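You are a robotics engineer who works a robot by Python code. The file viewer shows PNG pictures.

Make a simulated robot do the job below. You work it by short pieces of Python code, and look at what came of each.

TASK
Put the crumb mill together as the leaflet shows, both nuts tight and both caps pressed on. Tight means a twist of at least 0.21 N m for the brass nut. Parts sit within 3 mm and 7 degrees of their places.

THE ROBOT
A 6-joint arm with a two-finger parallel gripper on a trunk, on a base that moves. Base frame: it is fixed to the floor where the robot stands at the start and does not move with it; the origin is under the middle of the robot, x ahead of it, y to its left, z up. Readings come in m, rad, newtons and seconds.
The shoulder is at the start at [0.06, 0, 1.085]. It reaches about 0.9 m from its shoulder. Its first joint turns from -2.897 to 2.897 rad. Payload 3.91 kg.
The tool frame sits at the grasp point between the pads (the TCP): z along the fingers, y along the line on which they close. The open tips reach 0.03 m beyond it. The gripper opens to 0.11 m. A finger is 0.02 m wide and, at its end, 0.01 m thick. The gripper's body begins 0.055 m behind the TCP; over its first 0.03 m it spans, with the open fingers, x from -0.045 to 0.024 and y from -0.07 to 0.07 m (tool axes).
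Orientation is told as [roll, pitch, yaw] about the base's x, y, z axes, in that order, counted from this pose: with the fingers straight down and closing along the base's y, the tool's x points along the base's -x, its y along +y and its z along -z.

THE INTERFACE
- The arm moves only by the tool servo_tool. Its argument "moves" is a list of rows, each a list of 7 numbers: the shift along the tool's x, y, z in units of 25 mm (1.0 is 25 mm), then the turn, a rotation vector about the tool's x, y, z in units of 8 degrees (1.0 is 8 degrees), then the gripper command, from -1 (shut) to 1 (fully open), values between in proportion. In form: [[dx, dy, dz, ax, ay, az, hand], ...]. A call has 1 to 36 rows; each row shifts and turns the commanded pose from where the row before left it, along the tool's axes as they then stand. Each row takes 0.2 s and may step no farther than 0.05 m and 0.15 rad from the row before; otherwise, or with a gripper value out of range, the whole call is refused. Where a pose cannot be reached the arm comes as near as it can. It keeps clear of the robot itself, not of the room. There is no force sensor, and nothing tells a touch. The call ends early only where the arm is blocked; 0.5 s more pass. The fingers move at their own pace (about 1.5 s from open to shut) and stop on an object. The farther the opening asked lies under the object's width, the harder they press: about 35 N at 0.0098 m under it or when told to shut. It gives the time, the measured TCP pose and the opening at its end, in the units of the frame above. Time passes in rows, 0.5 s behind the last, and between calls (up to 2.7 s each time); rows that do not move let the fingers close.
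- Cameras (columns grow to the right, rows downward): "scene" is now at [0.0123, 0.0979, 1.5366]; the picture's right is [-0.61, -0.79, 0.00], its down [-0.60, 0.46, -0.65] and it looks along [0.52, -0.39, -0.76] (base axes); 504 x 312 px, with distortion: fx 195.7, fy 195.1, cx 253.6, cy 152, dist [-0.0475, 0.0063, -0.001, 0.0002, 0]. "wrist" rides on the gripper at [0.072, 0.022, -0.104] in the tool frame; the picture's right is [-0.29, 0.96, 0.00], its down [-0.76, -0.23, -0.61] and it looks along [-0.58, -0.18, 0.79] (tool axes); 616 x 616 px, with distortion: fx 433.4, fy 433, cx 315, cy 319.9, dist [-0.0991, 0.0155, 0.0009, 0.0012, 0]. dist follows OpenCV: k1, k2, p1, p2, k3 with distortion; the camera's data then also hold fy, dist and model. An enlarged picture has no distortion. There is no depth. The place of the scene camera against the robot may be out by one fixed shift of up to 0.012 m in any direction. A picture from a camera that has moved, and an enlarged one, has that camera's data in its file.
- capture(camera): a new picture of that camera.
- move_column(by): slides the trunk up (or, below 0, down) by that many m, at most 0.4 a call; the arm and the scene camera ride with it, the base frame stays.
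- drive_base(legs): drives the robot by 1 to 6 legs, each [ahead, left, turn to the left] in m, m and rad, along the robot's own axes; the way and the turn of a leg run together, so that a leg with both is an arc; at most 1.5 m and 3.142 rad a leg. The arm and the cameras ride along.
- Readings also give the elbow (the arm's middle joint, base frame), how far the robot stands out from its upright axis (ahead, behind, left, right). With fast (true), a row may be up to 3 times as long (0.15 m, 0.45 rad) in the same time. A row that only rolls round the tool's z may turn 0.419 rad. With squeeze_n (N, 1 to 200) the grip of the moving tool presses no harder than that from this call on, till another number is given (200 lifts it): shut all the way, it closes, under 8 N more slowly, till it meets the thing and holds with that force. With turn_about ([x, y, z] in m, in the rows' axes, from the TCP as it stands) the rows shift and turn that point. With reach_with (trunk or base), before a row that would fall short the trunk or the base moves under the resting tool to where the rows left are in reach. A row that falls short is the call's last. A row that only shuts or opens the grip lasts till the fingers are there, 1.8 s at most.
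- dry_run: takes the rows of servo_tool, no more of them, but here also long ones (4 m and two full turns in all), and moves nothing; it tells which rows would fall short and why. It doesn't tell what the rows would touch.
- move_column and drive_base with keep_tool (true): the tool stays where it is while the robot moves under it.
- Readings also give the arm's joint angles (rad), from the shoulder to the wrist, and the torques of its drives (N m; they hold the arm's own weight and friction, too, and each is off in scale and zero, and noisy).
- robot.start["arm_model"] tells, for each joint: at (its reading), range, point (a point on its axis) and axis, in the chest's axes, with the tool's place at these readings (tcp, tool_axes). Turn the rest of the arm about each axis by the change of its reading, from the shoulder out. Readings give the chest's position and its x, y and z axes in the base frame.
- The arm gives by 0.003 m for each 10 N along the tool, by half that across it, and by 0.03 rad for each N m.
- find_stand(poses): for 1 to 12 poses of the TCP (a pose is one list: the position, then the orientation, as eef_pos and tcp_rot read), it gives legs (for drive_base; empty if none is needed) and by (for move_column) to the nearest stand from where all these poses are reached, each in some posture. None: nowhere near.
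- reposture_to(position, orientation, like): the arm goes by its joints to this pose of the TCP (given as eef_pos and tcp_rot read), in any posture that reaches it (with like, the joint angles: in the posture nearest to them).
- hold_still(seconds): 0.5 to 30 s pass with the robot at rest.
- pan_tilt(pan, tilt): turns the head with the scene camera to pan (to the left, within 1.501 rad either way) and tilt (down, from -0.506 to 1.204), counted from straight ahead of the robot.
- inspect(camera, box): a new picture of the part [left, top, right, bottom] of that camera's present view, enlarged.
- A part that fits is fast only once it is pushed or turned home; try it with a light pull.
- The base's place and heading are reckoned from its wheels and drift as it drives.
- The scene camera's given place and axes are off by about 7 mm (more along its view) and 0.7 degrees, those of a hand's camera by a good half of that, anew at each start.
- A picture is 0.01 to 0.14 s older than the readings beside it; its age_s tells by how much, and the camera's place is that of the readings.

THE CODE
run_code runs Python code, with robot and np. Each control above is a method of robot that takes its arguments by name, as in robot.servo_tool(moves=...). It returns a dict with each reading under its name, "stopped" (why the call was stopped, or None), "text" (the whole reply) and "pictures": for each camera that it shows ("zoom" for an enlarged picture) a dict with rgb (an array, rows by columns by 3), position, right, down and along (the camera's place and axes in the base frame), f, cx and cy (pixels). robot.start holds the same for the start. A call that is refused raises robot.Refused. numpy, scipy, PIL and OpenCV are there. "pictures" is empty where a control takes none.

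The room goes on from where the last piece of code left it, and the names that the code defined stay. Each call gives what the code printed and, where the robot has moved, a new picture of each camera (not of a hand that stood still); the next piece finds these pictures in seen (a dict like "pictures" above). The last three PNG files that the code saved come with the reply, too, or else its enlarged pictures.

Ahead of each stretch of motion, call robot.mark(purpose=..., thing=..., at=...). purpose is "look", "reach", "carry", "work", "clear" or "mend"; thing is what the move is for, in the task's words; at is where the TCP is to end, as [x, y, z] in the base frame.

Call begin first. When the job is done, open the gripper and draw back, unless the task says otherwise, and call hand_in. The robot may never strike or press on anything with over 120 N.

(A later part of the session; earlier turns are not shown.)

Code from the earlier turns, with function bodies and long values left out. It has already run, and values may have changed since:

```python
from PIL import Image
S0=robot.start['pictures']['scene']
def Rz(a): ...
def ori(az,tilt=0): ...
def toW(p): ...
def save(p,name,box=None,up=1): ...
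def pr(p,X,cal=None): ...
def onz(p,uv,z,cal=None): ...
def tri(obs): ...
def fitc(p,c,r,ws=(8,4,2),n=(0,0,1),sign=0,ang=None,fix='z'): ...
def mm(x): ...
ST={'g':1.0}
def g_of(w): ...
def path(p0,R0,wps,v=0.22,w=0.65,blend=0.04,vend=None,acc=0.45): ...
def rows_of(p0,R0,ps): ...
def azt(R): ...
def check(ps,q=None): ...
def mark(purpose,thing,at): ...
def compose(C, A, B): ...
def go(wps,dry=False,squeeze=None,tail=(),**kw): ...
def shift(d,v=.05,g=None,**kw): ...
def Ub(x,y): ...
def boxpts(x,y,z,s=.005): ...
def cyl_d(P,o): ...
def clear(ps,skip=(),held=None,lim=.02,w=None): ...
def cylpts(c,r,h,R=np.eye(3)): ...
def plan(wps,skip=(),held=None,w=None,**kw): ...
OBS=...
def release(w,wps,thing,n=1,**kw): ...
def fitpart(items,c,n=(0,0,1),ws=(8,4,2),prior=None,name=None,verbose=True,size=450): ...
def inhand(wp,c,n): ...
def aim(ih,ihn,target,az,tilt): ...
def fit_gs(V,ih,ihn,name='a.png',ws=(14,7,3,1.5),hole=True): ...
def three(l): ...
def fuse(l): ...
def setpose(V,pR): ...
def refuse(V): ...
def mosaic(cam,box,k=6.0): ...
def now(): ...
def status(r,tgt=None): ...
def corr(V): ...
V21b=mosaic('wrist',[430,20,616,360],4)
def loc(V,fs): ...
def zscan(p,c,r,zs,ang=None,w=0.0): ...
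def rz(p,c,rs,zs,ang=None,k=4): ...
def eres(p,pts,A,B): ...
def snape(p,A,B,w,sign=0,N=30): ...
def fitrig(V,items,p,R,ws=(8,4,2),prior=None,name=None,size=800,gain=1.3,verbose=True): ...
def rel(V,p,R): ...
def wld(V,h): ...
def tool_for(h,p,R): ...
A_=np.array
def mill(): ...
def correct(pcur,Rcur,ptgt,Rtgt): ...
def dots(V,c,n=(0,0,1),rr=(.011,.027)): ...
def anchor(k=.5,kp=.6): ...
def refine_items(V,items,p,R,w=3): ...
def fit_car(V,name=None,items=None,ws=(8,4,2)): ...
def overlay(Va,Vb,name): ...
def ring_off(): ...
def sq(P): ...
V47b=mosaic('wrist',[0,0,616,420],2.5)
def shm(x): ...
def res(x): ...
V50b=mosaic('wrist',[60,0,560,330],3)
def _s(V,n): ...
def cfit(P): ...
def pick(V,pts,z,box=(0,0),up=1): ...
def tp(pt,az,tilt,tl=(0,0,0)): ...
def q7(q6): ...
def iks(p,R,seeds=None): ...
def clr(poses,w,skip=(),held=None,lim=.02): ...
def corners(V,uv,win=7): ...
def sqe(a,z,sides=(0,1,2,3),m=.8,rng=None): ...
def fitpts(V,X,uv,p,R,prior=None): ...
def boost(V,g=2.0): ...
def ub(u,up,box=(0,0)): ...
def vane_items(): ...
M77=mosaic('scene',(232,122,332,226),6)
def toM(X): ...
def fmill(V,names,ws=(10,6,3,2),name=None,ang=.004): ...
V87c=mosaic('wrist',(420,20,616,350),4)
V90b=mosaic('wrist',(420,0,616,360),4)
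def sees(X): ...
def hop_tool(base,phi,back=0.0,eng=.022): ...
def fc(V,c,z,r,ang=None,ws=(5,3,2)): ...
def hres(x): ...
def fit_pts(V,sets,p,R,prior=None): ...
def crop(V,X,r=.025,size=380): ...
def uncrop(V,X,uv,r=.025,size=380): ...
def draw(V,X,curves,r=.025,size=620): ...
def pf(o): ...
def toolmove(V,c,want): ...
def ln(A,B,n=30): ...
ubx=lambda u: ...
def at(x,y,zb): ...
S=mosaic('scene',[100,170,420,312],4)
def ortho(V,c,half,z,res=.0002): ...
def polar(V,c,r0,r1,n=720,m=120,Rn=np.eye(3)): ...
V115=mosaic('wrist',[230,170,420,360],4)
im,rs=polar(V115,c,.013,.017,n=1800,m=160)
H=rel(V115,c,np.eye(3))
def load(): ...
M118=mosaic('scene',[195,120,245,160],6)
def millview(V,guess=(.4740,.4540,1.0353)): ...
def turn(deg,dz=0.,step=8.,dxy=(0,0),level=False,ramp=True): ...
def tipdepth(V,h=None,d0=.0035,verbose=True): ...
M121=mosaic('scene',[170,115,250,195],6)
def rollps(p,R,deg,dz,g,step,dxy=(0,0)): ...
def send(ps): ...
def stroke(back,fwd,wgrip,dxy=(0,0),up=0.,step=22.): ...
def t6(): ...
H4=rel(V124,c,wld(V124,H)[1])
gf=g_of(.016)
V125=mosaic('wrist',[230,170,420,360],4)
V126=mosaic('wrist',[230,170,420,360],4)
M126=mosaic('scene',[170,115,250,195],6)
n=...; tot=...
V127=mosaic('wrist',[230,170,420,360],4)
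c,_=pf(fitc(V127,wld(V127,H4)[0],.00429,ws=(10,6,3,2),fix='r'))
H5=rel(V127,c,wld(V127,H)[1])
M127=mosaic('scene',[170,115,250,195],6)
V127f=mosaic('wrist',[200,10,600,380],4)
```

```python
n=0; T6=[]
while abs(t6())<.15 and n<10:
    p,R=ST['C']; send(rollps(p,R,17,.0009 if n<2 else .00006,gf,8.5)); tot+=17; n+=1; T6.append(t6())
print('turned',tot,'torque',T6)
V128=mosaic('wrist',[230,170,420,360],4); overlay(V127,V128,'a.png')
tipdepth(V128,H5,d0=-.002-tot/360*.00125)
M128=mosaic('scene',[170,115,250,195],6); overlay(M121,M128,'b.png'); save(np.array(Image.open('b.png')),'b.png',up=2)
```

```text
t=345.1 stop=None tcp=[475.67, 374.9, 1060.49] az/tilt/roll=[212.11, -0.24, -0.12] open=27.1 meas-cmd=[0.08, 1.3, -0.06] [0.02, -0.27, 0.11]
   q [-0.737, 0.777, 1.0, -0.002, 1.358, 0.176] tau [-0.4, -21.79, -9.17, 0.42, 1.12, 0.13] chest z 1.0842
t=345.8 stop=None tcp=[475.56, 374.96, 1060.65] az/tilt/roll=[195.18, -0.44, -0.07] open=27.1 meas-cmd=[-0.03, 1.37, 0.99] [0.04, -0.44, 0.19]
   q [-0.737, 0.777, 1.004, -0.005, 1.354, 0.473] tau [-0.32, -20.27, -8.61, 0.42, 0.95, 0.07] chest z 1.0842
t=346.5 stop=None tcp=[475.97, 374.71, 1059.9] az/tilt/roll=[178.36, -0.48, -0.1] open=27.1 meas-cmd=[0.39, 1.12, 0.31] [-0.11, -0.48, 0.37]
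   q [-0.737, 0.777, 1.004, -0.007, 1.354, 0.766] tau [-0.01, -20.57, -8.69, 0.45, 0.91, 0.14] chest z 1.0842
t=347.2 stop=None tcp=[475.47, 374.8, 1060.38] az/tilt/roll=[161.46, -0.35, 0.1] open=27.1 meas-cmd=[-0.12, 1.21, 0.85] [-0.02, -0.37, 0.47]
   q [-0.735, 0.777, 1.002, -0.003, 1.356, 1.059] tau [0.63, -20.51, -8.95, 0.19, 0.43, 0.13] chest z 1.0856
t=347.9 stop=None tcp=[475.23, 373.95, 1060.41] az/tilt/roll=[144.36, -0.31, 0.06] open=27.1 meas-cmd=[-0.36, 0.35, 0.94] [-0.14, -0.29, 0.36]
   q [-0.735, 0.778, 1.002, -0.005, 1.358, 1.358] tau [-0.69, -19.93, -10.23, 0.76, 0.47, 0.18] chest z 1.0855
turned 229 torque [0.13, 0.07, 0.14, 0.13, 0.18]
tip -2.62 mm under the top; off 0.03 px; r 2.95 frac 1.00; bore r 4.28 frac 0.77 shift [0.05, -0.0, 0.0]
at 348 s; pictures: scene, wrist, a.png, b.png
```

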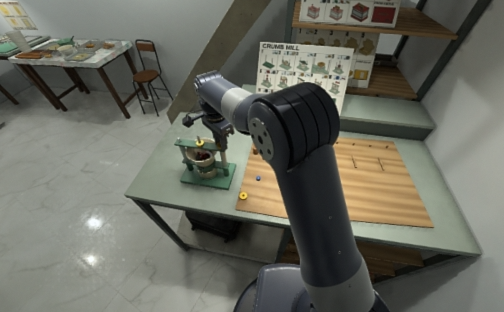

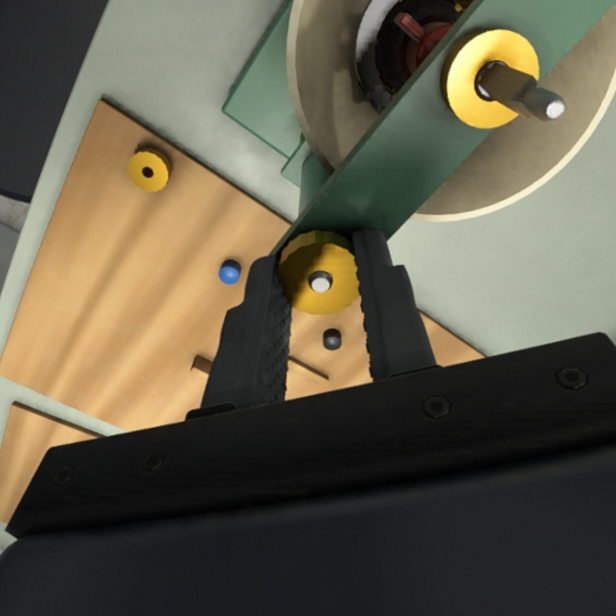

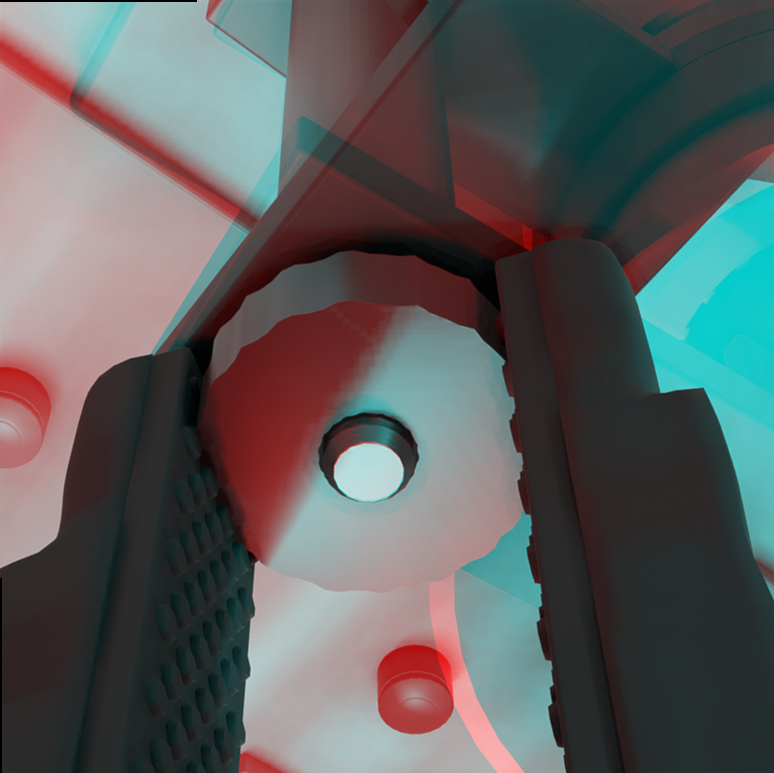

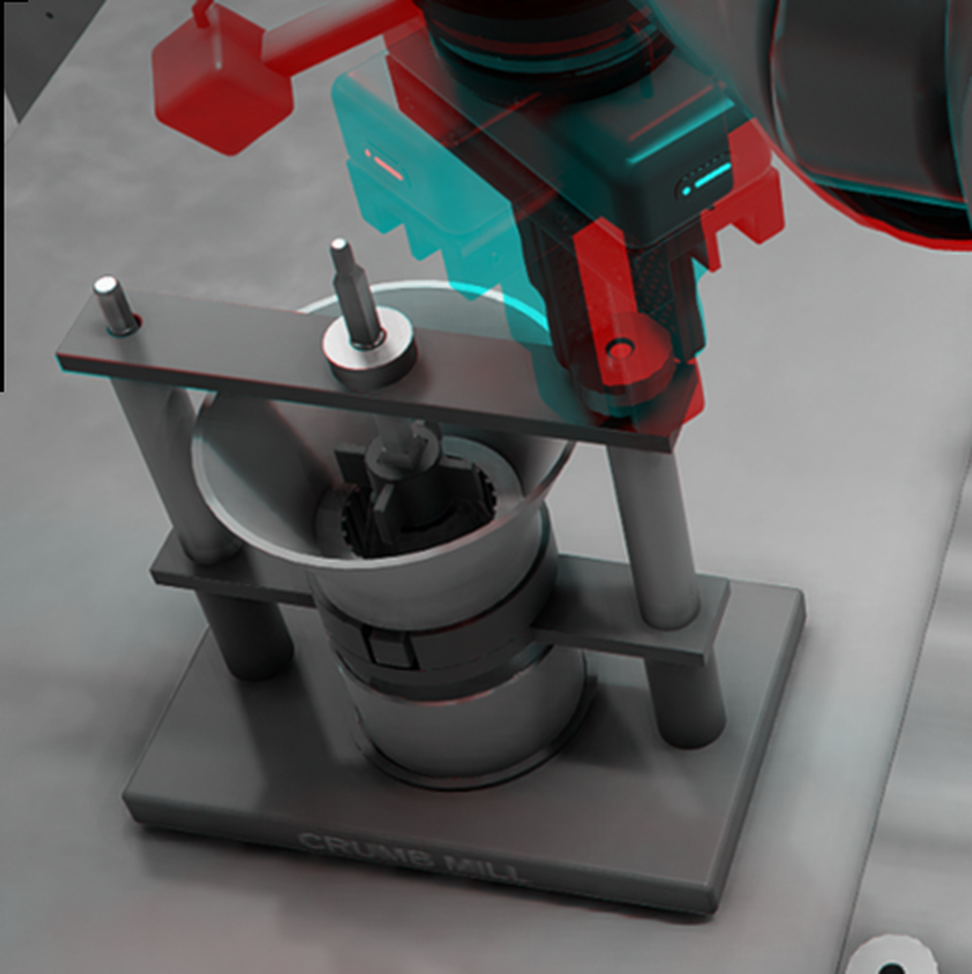

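```python
n=0
while abs(t6())<.33 and n<5:
    p,R=ST['C']; send(rollps(p,R,17,.00006,gf,8.5)); tot+=17; n+=1; T6.append(t6())
print('turned',tot,'torque',T6)
V129=mosaic('wrist',[230,170,420,360],4); overlay(V128,V129,'a.png')
tipdepth(V129,H5,d0=-.002-tot/360*.0011)
M129=mosaic('scene',[170,115,250,195],6); overlay(M121,M129,'b.png'); save(np.array(Image.open('b.png')),'b.png',up=2)
```

```text
t=348.8 stop=None tcp=[474.87, 374.14, 1060.64] az/tilt/roll=[127.28, -0.17, 0.11] open=27.1 meas-cmd=[-0.72, 0.54, 1.23] [-0.06, -0.19, 0.29]
   q [-0.735, 0.777, 1.004, -0.003, 1.358, 1.655] tau [-0.33, -19.99, -9.25, 1.02, -0.04, 0.18] chest z 1.0855
t=349.7 stop=None tcp=[474.64, 374.23, 1060.5] az/tilt/roll=[110.31, -0.21, 0.03] open=27.1 meas-cmd=[-0.95, 0.63, 1.14] [-0.18, -0.1, 0.31]
   q [-0.735, 0.777, 1.004, -0.003, 1.36, 1.953] tau [-1.05, -20.03, -9.73, 0.86, 0.23, 0.23] chest z 1.0855
t=350.4 stop=None tcp=[474.69, 374.46, 1060.36] az/tilt/roll=[93.58, -0.22, 0.14] open=26.8 meas-cmd=[-0.9, 0.86, 1.06] [-0.21, -0.15, 0.58]
   q [-0.737, 0.778, 1.0, -0.005, 1.361, 2.246] tau [-1.96, -19.95, -9.91, 1.5, -0.32, 0.24] chest z 1.0855
t=351.2 stop=None tcp=[474.7, 374.2, 1060.5] az/tilt/roll=[76.4, -0.14, 0.14] open=26.8 meas-cmd=[-0.89, 0.6, 1.27] [-0.17, -0.1, 0.41]
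   q [-0.735, 0.777, 1.002, -0.003, 1.361, 2.543] tau [-0.71, -20.95, -10.21, 1.04, 0.34, 0.21] chest z 1.0855
t=351.9 stop=None tcp=[474.27, 374.89, 1060.26] az/tilt/roll=[60.15, -0.13, 0.19] open=27.2 meas-cmd=[-1.32, 1.3, 1.08] [-0.2, -0.1, 1.16]
   q [-0.737, 0.777, 1.004, -0.003, 1.36, 2.829] tau [-0.29, -19.08, -9.55, 0.79, 0.54, 0.47] chest z 1.0856
turned 314 torque [0.13, 0.07, 0.14, 0.13, 0.18, 0.18, 0.23, 0.24, 0.21, 0.47]
tip -2.86 mm under the top; off 0.56 px; r 2.94 frac 0.99; bore r 4.30 frac 0.57 shift [-0.09, -0.26, 0.0]
at 352 s; pictures: scene, wrist, a.png, b.png
```

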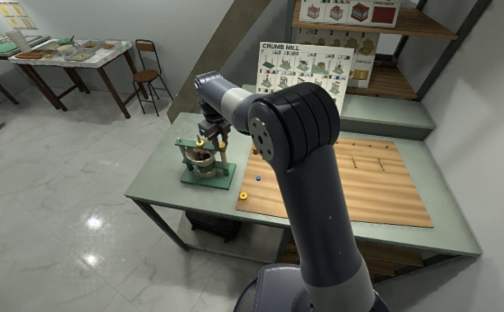

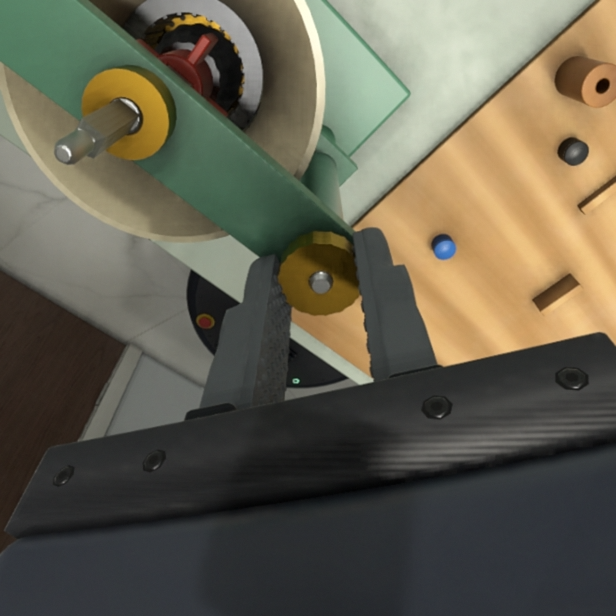

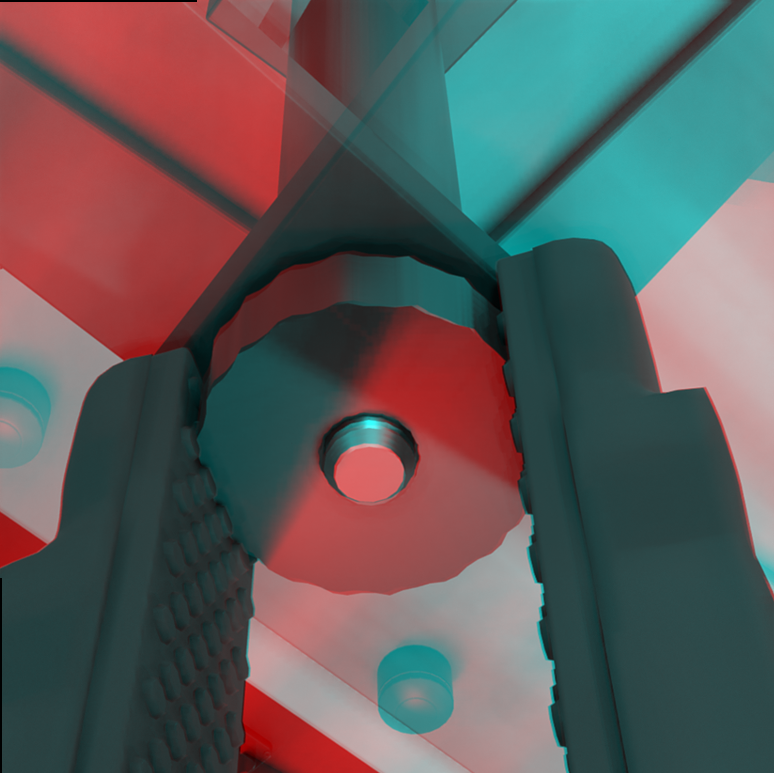

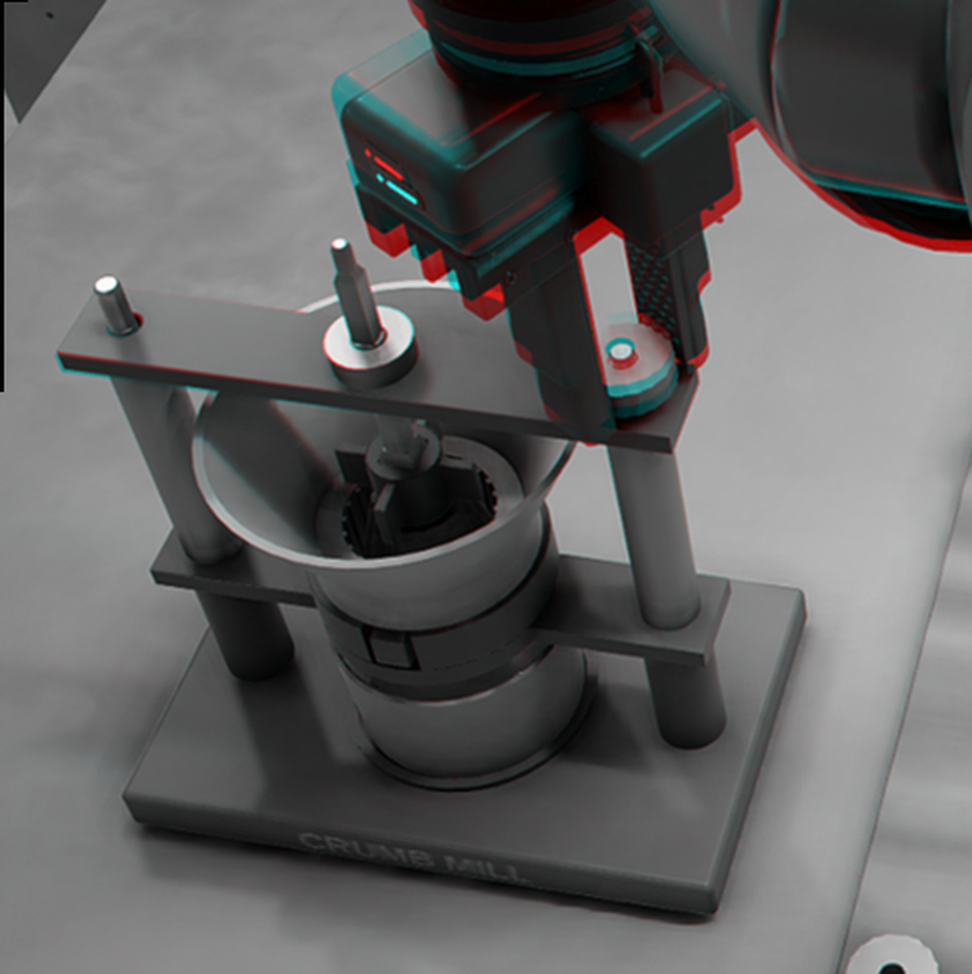

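```python
OBS['nutR']=(.4756,.3749,.015,1.02,1.0445)
Xc=[.742,.172,.865]
print(sees(Xc))
Image.fromarray(np.vstack([np.hstack([crop(V,Xc,.065,900) for V in (V87c,V90b)]),np.hstack([crop(V,Xc,.065,900) for V in (M77,V50b)])])).save('a.png')
print('foot',mm(onz(S0 if 'cam' in S0 else toW(dict(S0,cam='scene')),(750/3,543/3),0)) if True else '')
for u in ((985,400),(955,497),(1005,440)):
    a=onz(S,A_(u)/1.3,0); c0=S['position']; print(u,[mm(c0+(a-c0)*(x-c0[0])/(a[0]-c0[0])) for x in (.315,.33,.355)])
```

```text
[('M1', 'scene', [30.78, 170.57, 1538.0]), ('M11', 'scene', [32.26, 171.13, 1537.9]), ('M18', 'scene', [32.39, 170.79, 1537.9]), ('V21b', 'wrist', [434.19, 350.54, 1223.77]), ('V47b', 'wrist', [647.92, 47.71, 1149.06]), ('M77', 'scene', [32.47, 170.74, 1537.9]), ('V87c', 'wrist', [436.91, 349.04, 1263.82]), ('M113', 'scene', [32.47, 170.74, 1537.9])]
foot [331.96, 108.36, 0.0]
(985, 400) [[315.0, 109.96, 584.04], [330.0, 106.63, 533.57], [355.0, 101.07, 449.46]]
(955, 497) [[315.0, 108.57, 213.92], [330.0, 105.17, 143.86], [355.0, 99.49, 27.1]]
(1005, 440) [[315.0, 80.67, 477.08], [330.0, 75.78, 420.95], [355.0, 67.64, 327.4]]
at 352 s; pictures: a.png
```

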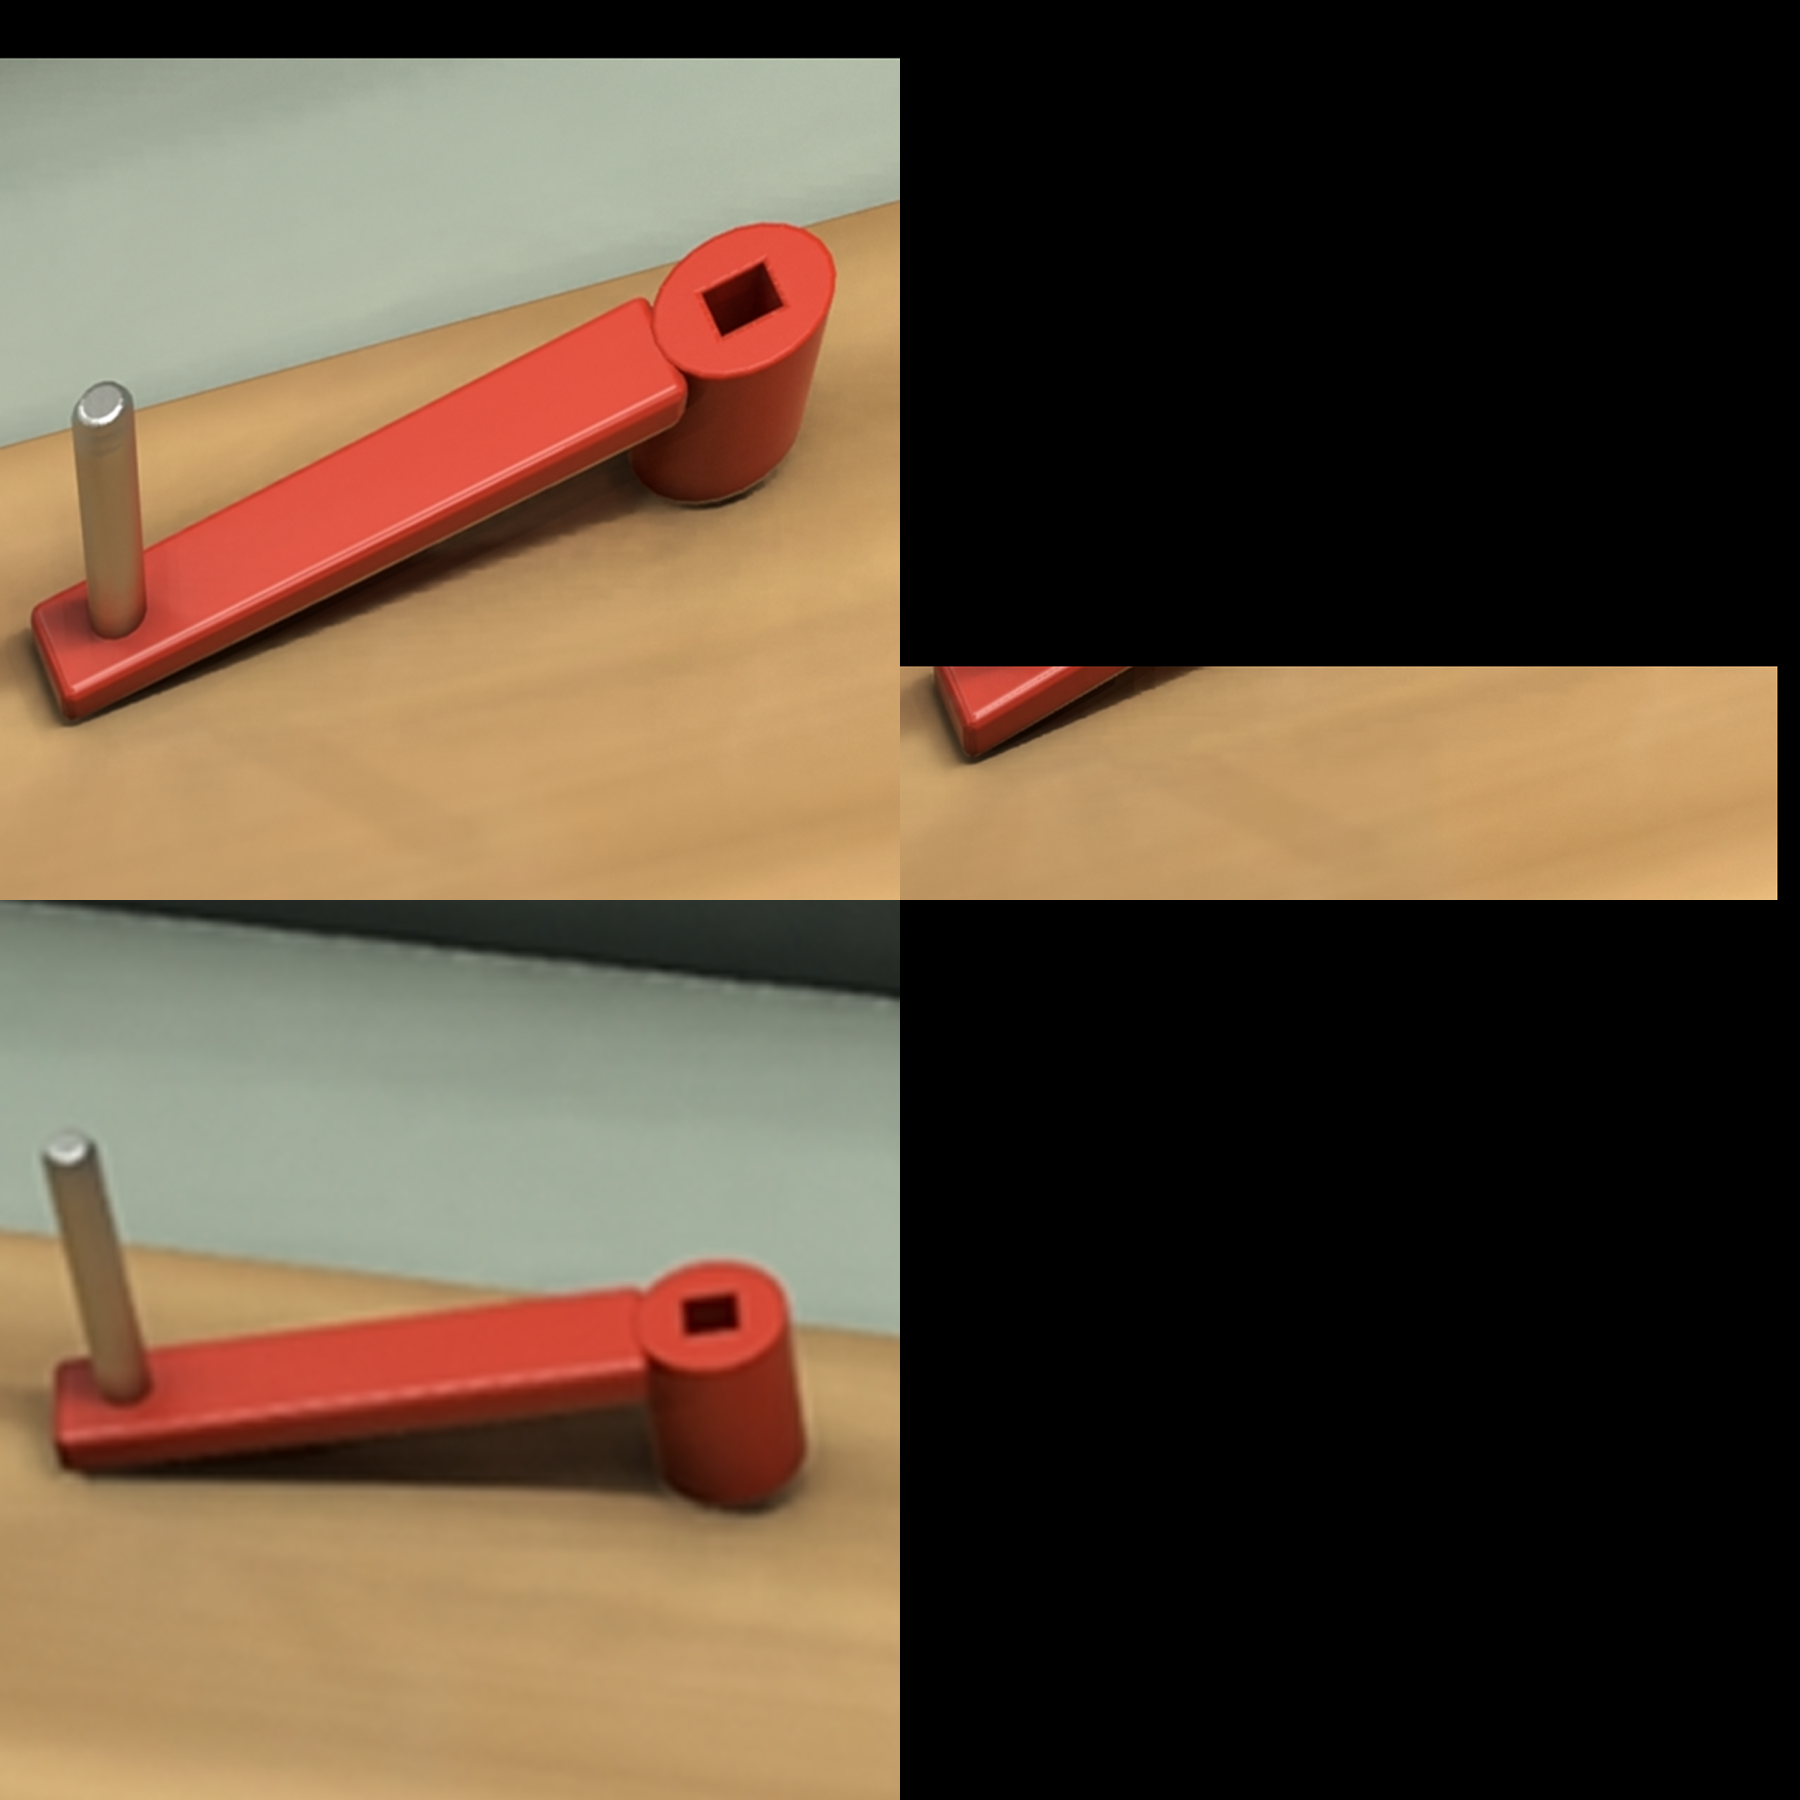

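```python
ua=lambda u:(V87c,uncrop(V87c,Xc,u,.065,900)); ub_=lambda u:(M77,uncrop(M77,Xc,(u[0],u[1]-900),.065,900))
K={}
for n,a,b in [('hub',(744,299),(711,1314)),('s1',(702,292),(683,1301)),('s2',(765,261),(738,1294)),('s3',(785,305),(739,1328)),('s4',(722,337),(686,1335)),('pintop',(101,403),(68,1146)),('pinbase',(117,612),(123,1384)),('endN',(70,695),(62,1438)),('endF',(35,610),(58,1364))]:
    X,e=tri([ua(a),ub_(b)]); K[n]=X; print(n,mm(X),e)
ax=K['pintop']-K['pinbase']; print('pin len',np.linalg.norm(ax)*1000,ax/np.linalg.norm(ax))
d=K['pinbase']-K['hub']; print('arm',np.linalg.norm(d)*1000,d/np.linalg.norm(d),np.degrees(np.arctan2(d[1],d[0])))
print('sq',[np.linalg.norm(K[a]-K[b])*1000 for a,b in (('s1','s2'),('s2','s3'),('s3','s4'),('s4','s1'))],'w',np.linalg.norm(K['endN']-K['endF'])*1000)
Image.fromarray(np.hstack([crop(V,Xc,.065,900) for V in (V21b,V47b)])).save('a.png')
```

```text
hub [745.53, 136.06, 875.31] [np.float64(0.21), np.float64(0.21)]
s1 [749.46, 140.06, 873.66] [np.float64(0.35), np.float64(0.35)]
s2 [750.13, 132.55, 875.66] [np.float64(0.32), np.float64(0.32)]
s3 [742.1, 132.01, 876.44] [np.float64(0.18), np.float64(0.18)]
s4 [741.61, 139.23, 874.15] [np.float64(0.08), np.float64(0.08)]
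pintop [734.77, 228.34, 901.8] [np.float64(0.22), np.float64(0.22)]
pinbase [735.57, 217.89, 856.46] [np.float64(0.22), np.float64(0.22)]
endN [726.87, 225.51, 852.33] [np.float64(0.04), np.float64(0.04)]
endF [742.02, 228.03, 852.68] [np.float64(0.32), np.float64(0.32)]
pin len 46.53500462282319 [-0.01725822  0.22461271  0.97429528]
arm 84.5593789527027 [-0.11773108  0.96770534 -0.22290303] 96.93651828478019
sq [np.float64(7.794303666007741), np.float64(8.084864142992274), np.float64(7.592739685741566), np.float64(7.911124875721985)] w 15.365005379104751
at 352 s; pictures: a.png
```

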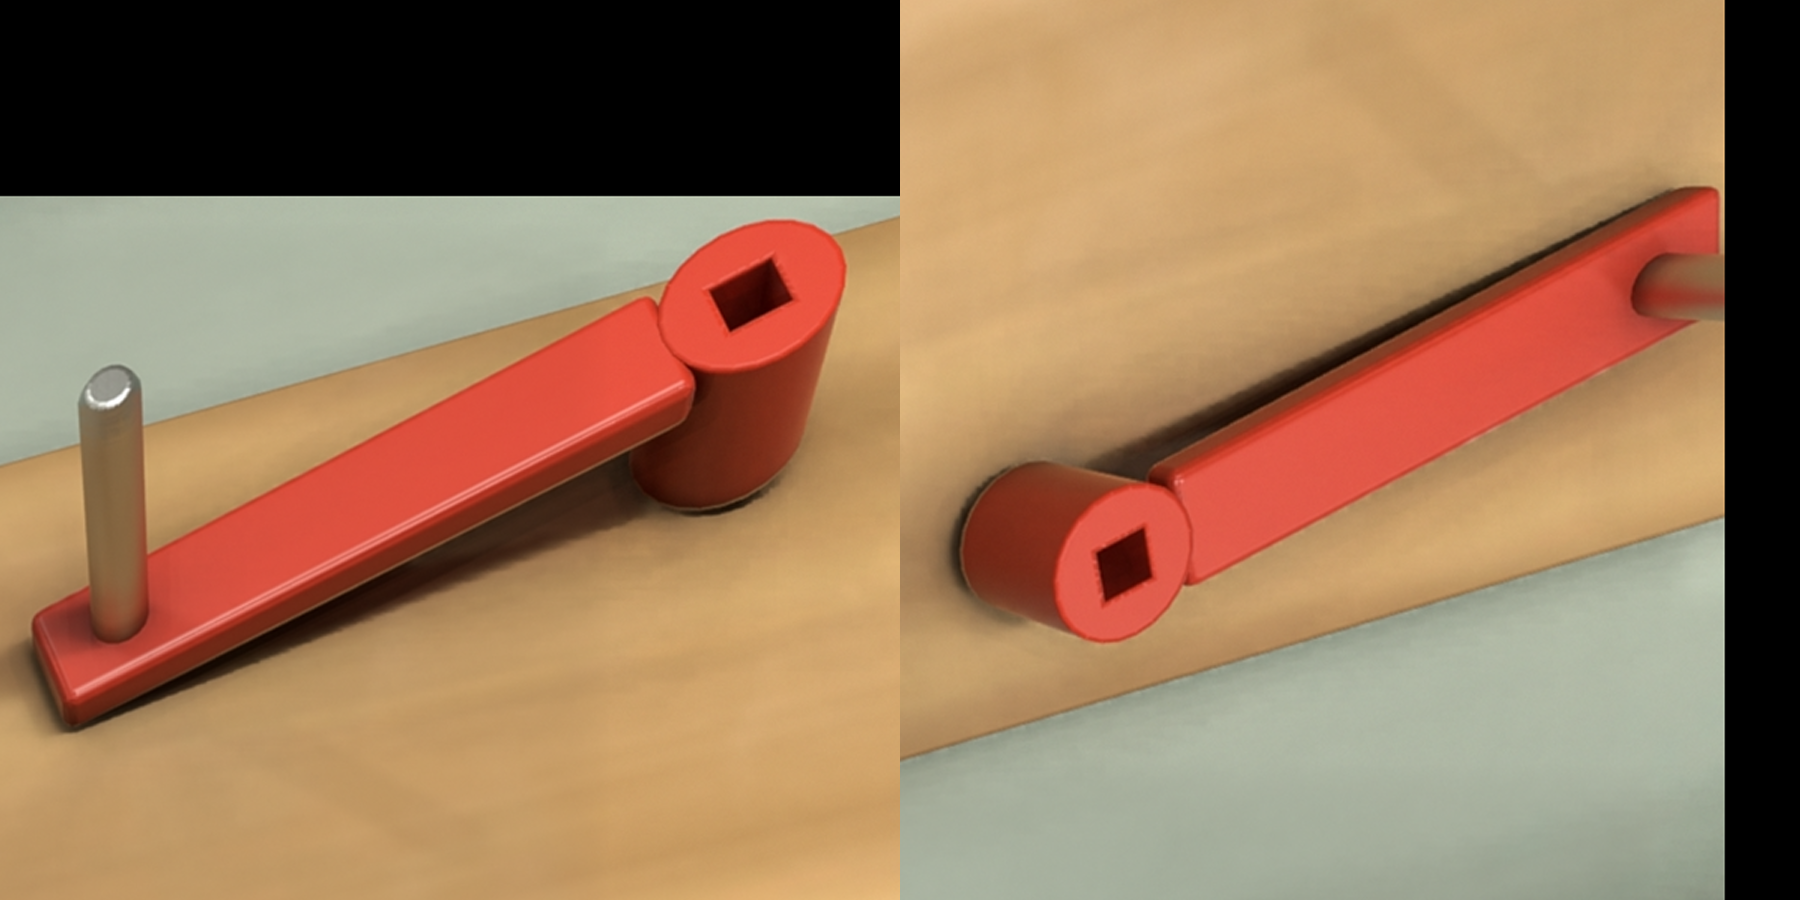

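```python
C=ST['C']; print(azt(C[1])); nA=A_([.3902,.2832,.862])
az0=float(azt(C[1])[0])
wps=[(C[0]+[0,0,.032],ori(az0+8),None),(A_([.41,.30,1.085]),ori(130),None),(A_([nA[0],nA[1],.97]),ori(212),None),(A_([nA[0],nA[1],.903]),ori(225),None)]
ps=path(C[0],C[1],wps,w=1.5,blend=.025)
rows=A_(rows_of(C[0],C[1],ps)); print(rows.round(3))
print(check(ps).round(2) if hasattr(check(ps),'round') else np.array(check(ps)).round(2))
clear(ps,w=.044,skip=('nutR','rodR'))
```

```text
(np.float64(58.99), np.float64(0.0), np.float64(0.0))
[[ 0.     0.    -0.435  0.    -0.    -0.339 -0.709]
 [-0.205 -0.049 -0.787  0.    -0.    -1.046 -0.709]
 [-0.942 -0.376  0.018  0.    -0.    -2.062 -0.709]
 [-0.839 -0.662  0.067 -0.     0.    -2.134 -0.709]
 [-0.607 -0.879  0.067 -0.     0.    -2.134 -0.709]
 [-0.19  -0.647  0.478 -0.     0.    -2.134 -0.709]
 [ 0.028 -0.219  0.953 -0.     0.    -2.134 -0.709]
 [ 0.09  -0.197  0.958 -0.     0.    -2.134 -0.709]
 [ 0.144 -0.162  0.958 -0.    -0.    -2.134 -0.709]
 [ 0.181 -0.11   0.975 -0.    -0.    -2.11  -0.709]
 [ 0.077 -0.02   1.414 -0.    -0.    -1.429 -0.709]
 [-0.    -0.     1.145 -0.    -0.    -0.694 -0.709]
 [-0.    -0.     0.435 -0.    -0.    -0.264 -0.709]]
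[[-0.73  0.77  0.99  0.    1.38  2.8   0.    0.03]
 [-0.73  0.74  0.98  0.    1.42  2.65  0.    0.15]
 [-0.72  0.67  1.1   0.    1.37  2.36  0.    0.29]
 [-0.72  0.6   1.21  0.    1.33  2.05  0.    0.3 ]
 [-0.71  0.53  1.32  0.    1.29  1.75  0.    0.31]
 [-0.71  0.5   1.41  0.    1.23  1.44  0.    0.3 ]
 [-0.71  0.52  1.46  0.    1.16  1.15  0.    0.3 ]
 [-0.71  0.54  1.51  0.    1.09  0.85  0.    0.3 ]
 [-0.71  0.56  1.56  0.    1.02  0.55  0.    0.3 ]
 [-0.71  0.6   1.6   0.    0.95  0.25  0.    0.29]
 [-0.71  0.66  1.63  0.    0.85  0.06  0.    0.2 ]
 [-0.71  0.72  1.64  0.    0.78 -0.04  0.    0.1 ]
 [-0.71  0.74  1.64  0.    0.75 -0.08  0.    0.04]]
clearance mm: {'nutA/finger': (12.6, 0.95), 'bar2/finger': (13.2, 0.0), 'bar1/finger': (13.7, 0.0), 'bar0/finger': (13.7, 0.0), 'bar3/finger': (15.0, 0.0)}
at 352 s; pictures: none, as the robot has not moved
```

```python
release(.044,[(wps[0][0],ST['C'][1],None)],'brass nut')
mark('reach','second brass nut',A_([nA[0],nA[1],.882]))
C=ST['C']; send(path(C[0],C[1],wps[1:],w=1.5,blend=.03))
V130=mosaic('wrist',[200,100,440,380],4); save(V130,'a.png')
c,r=pf(fitc(V130,nA,.0043,ws=(24,12,6,3,2),fix='z'))
print('rel',mm(rel(V130,c,np.eye(3))[0]))
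im,rs=polar(V130,c,.013,.017,n=1800,m=160); Image.fromarray(np.clip(im*1.3,0,255).astype('u1')).save('c.png')
M130=mosaic('scene',[170,115,250,195],6); save(M130,'b.png',up=2.5)
```

```text
t=354.0 stop=None tcp=[474.46, 375.69, 1091.54] az/tilt/roll=[59.12, -0.1, 0.18] open=44.5 meas-cmd=[-1.13, 2.09, 0.37] [-0.18, -0.1, 0.13]
   q [-0.737, 0.757, 0.941, -0.003, 1.442, 2.847] tau [0.72, -18.96, -9.42, -0.01, -0.04, -0.02] chest z 1.0855
Traceback (most recent call last):
  File "code258", line 3, in <module>
    C=ST['C']; send(path(C[0],C[1],wps[1:],w=1.5,blend=.03))
               ~~~~^^^^^^^^^^^^^^^^^^^^^^^^^^^^^^^^^^^^^^^^^
  File "code246", line 11, in send
    r=robot.servo_tool(moves=rows); ST['C']=ps[-1][:2]; ST['g']=ps[-1][2]
Refused: row 2 steps farther than a row can; nothing moved
at 354 s; pictures: scene, wrist
```

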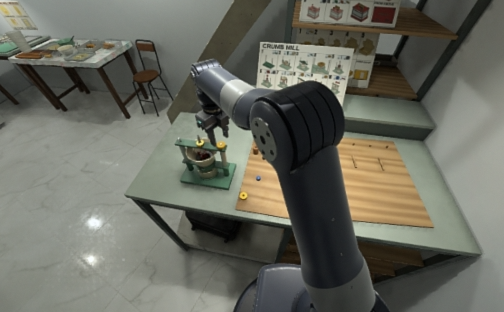

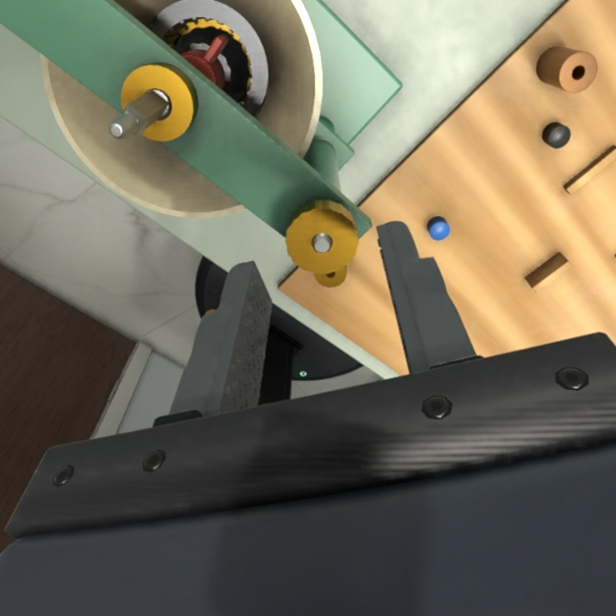

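```python
wps=[(A_([.405,.30,1.085]),ori(110),None),(A_([nA[0],nA[1],.97]),ori(168),None),(A_([nA[0],nA[1],.903]),ori(190),None)]
C=ST['C']; ps=path(C[0],C[1],wps,w=.72,blend=.03); print(len(ps)); clear(ps,w=.044,lim=.04)
```

```text
19
clearance mm: {'nutA/finger': (12.6, 0.95), 'nutR/finger': (15.5, 0.11), 'rodR/finger': (20.8, 0.11), 'bar0/body': (27.8, 0.68), 'table/finger': (29.0, 0.95), 'nutR/body': (30.9, 0.68), 'bar0/finger': (31.8, 0.16), 'bar1/finger': (33.9, 0.11), 'bar2/finger': (34.2, 0.0), 'bar3/finger': (35.7, 0.0), 'bar1/body': (36.9, 0.68)}
at 354 s; pictures: none, as the robot has not moved
```

```python
send(ps)
V130=mosaic('wrist',[200,100,440,380],4); save(V130,'a.png')
c,r=pf(fitc(V130,nA,.0043,ws=(24,12,6,3,2),fix='z'))
print('rel',mm(rel(V130,c,np.eye(3))[0]))
im,rs=polar(V130,c,.013,.017,n=1800,m=160); Image.fromarray(np.clip(im*1.3,0,255).astype('u1')).save('c.png')
M130=mosaic('scene',[170,115,250,195],6); save(M130,'b.png',up=2.5)
```

```text
t=358.2 stop=None tcp=[387.14, 284.46, 902.86] az/tilt/roll=[189.97, 0.02, 0.19] open=44.5 meas-cmd=[-3.06, 1.26, -0.14] [0.18, 0.05, -0.03]
   q [-0.714, 0.742, 1.646, 0.005, 0.752, 0.536] tau [0.87, -16.29, -5.42, 0.15, -0.08, -0.05] chest z 1.0855
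[389.5, 282.88, 862.0] r 4.29 frac 1.00 rms 0.40
rel [-2.07, -2.1, 40.85]
at 358 s; pictures: scene, wrist, a.png, c.png, b.png
```

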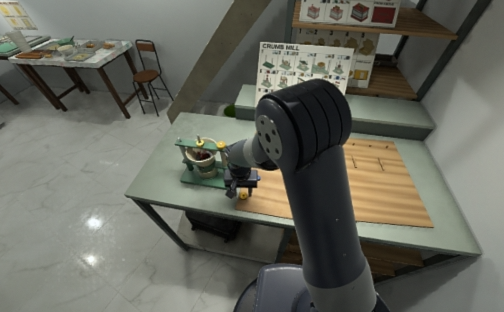

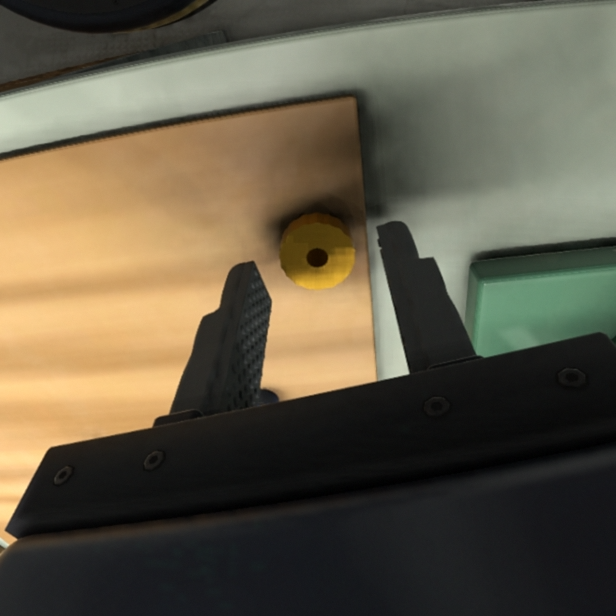

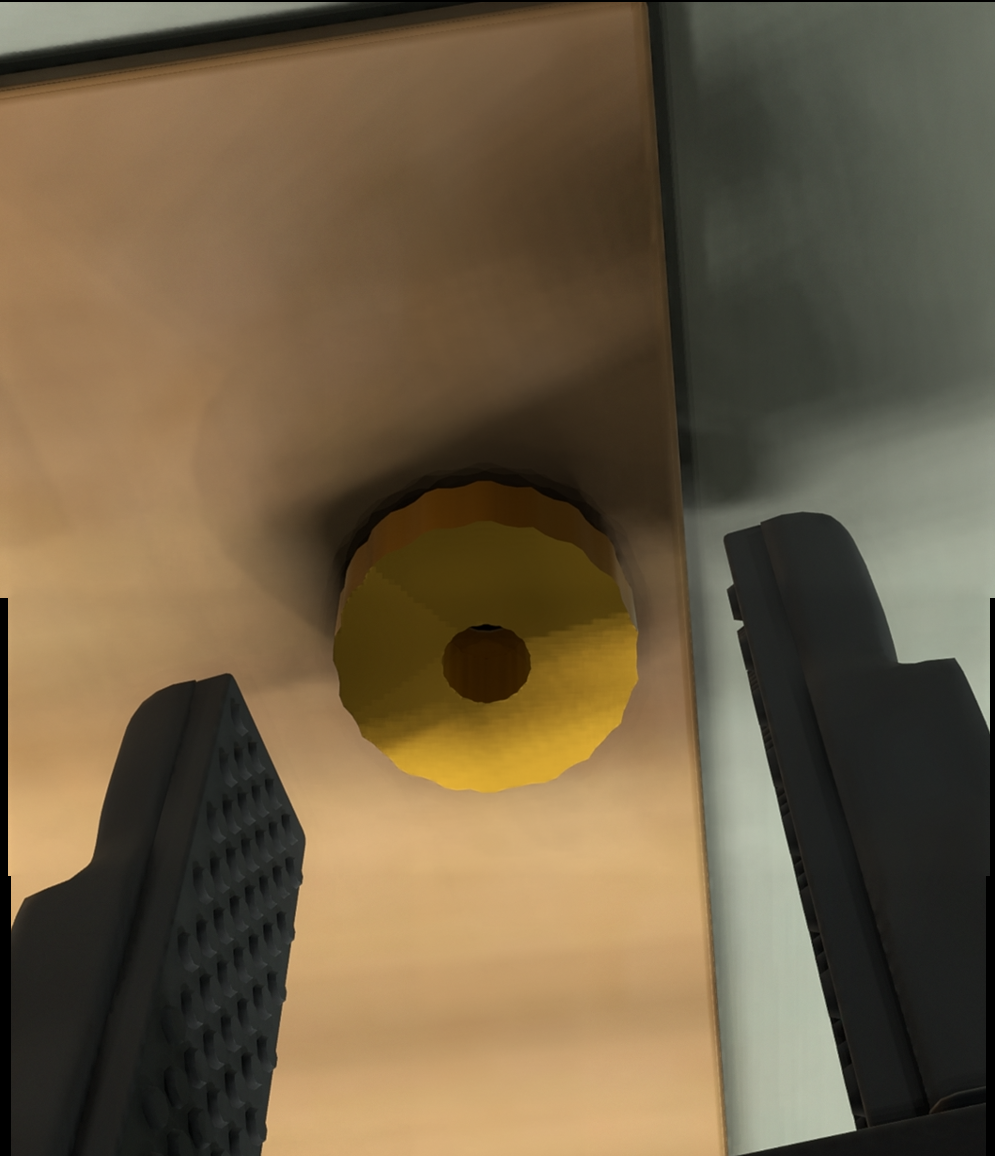

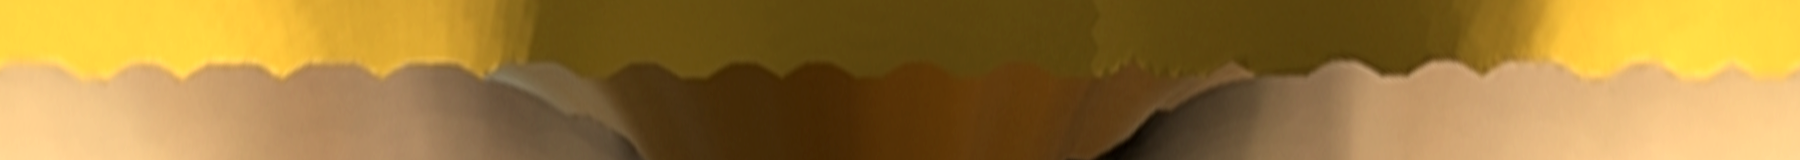

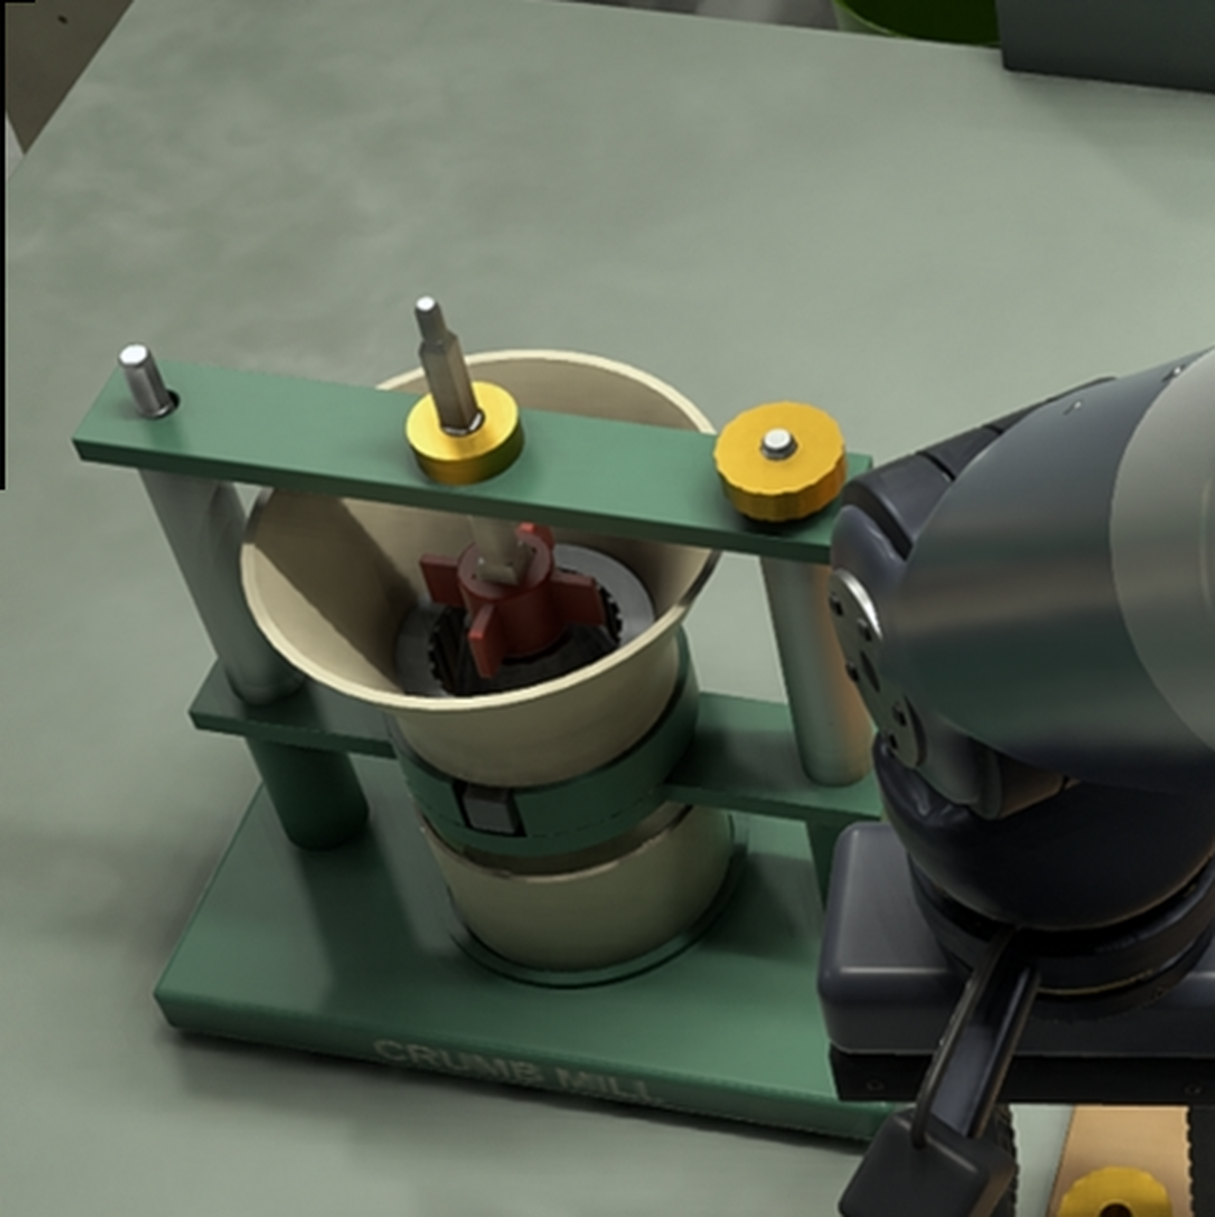

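```python
cn=onz(V130,pr(V130,c)[0],.8618)
d=toolmove(V130,cn,[0,-.0002,.0195]); print(mm(d))
C=ST['C']; go([(C[0]+[d[0],d[1],d[2]*.4],C[1],g_of(.040),.05),(C[0]+d,C[1],g_of(.037),.04)],blend=.003,tail=[g_of(.019)])
V131=mosaic('wrist',[230,170,420,360],4); overlay(V115,V131,'a.png')
c,r=pf(fitc(V131,cn,.00429,ws=(20,10,6,3,2),fix='r'))
print('rel',mm(rel(V131,c,np.eye(3))[0]))
```

```text
[2.46, -1.46, -21.56]
t=359.9 stop=None tcp=[390.45, 282.71, 882.56] az/tilt/roll=[189.88, -0.15, 0.04] open=28.7 meas-cmd=[-2.21, 0.97, 1.12] [0.07, -0.14, -0.12]
   q [-0.707, 0.789, 1.644, 0.0, 0.705, 0.534] tau [0.63, -16.95, -5.37, 0.07, 0.0, 0.0] chest z 1.0855
[390.01, 282.53, 862.08] r 4.29 frac 1.00 rms 0.41
rel [0.51, -0.11, 20.48]
at 360 s; pictures: scene, wrist, a.png
```

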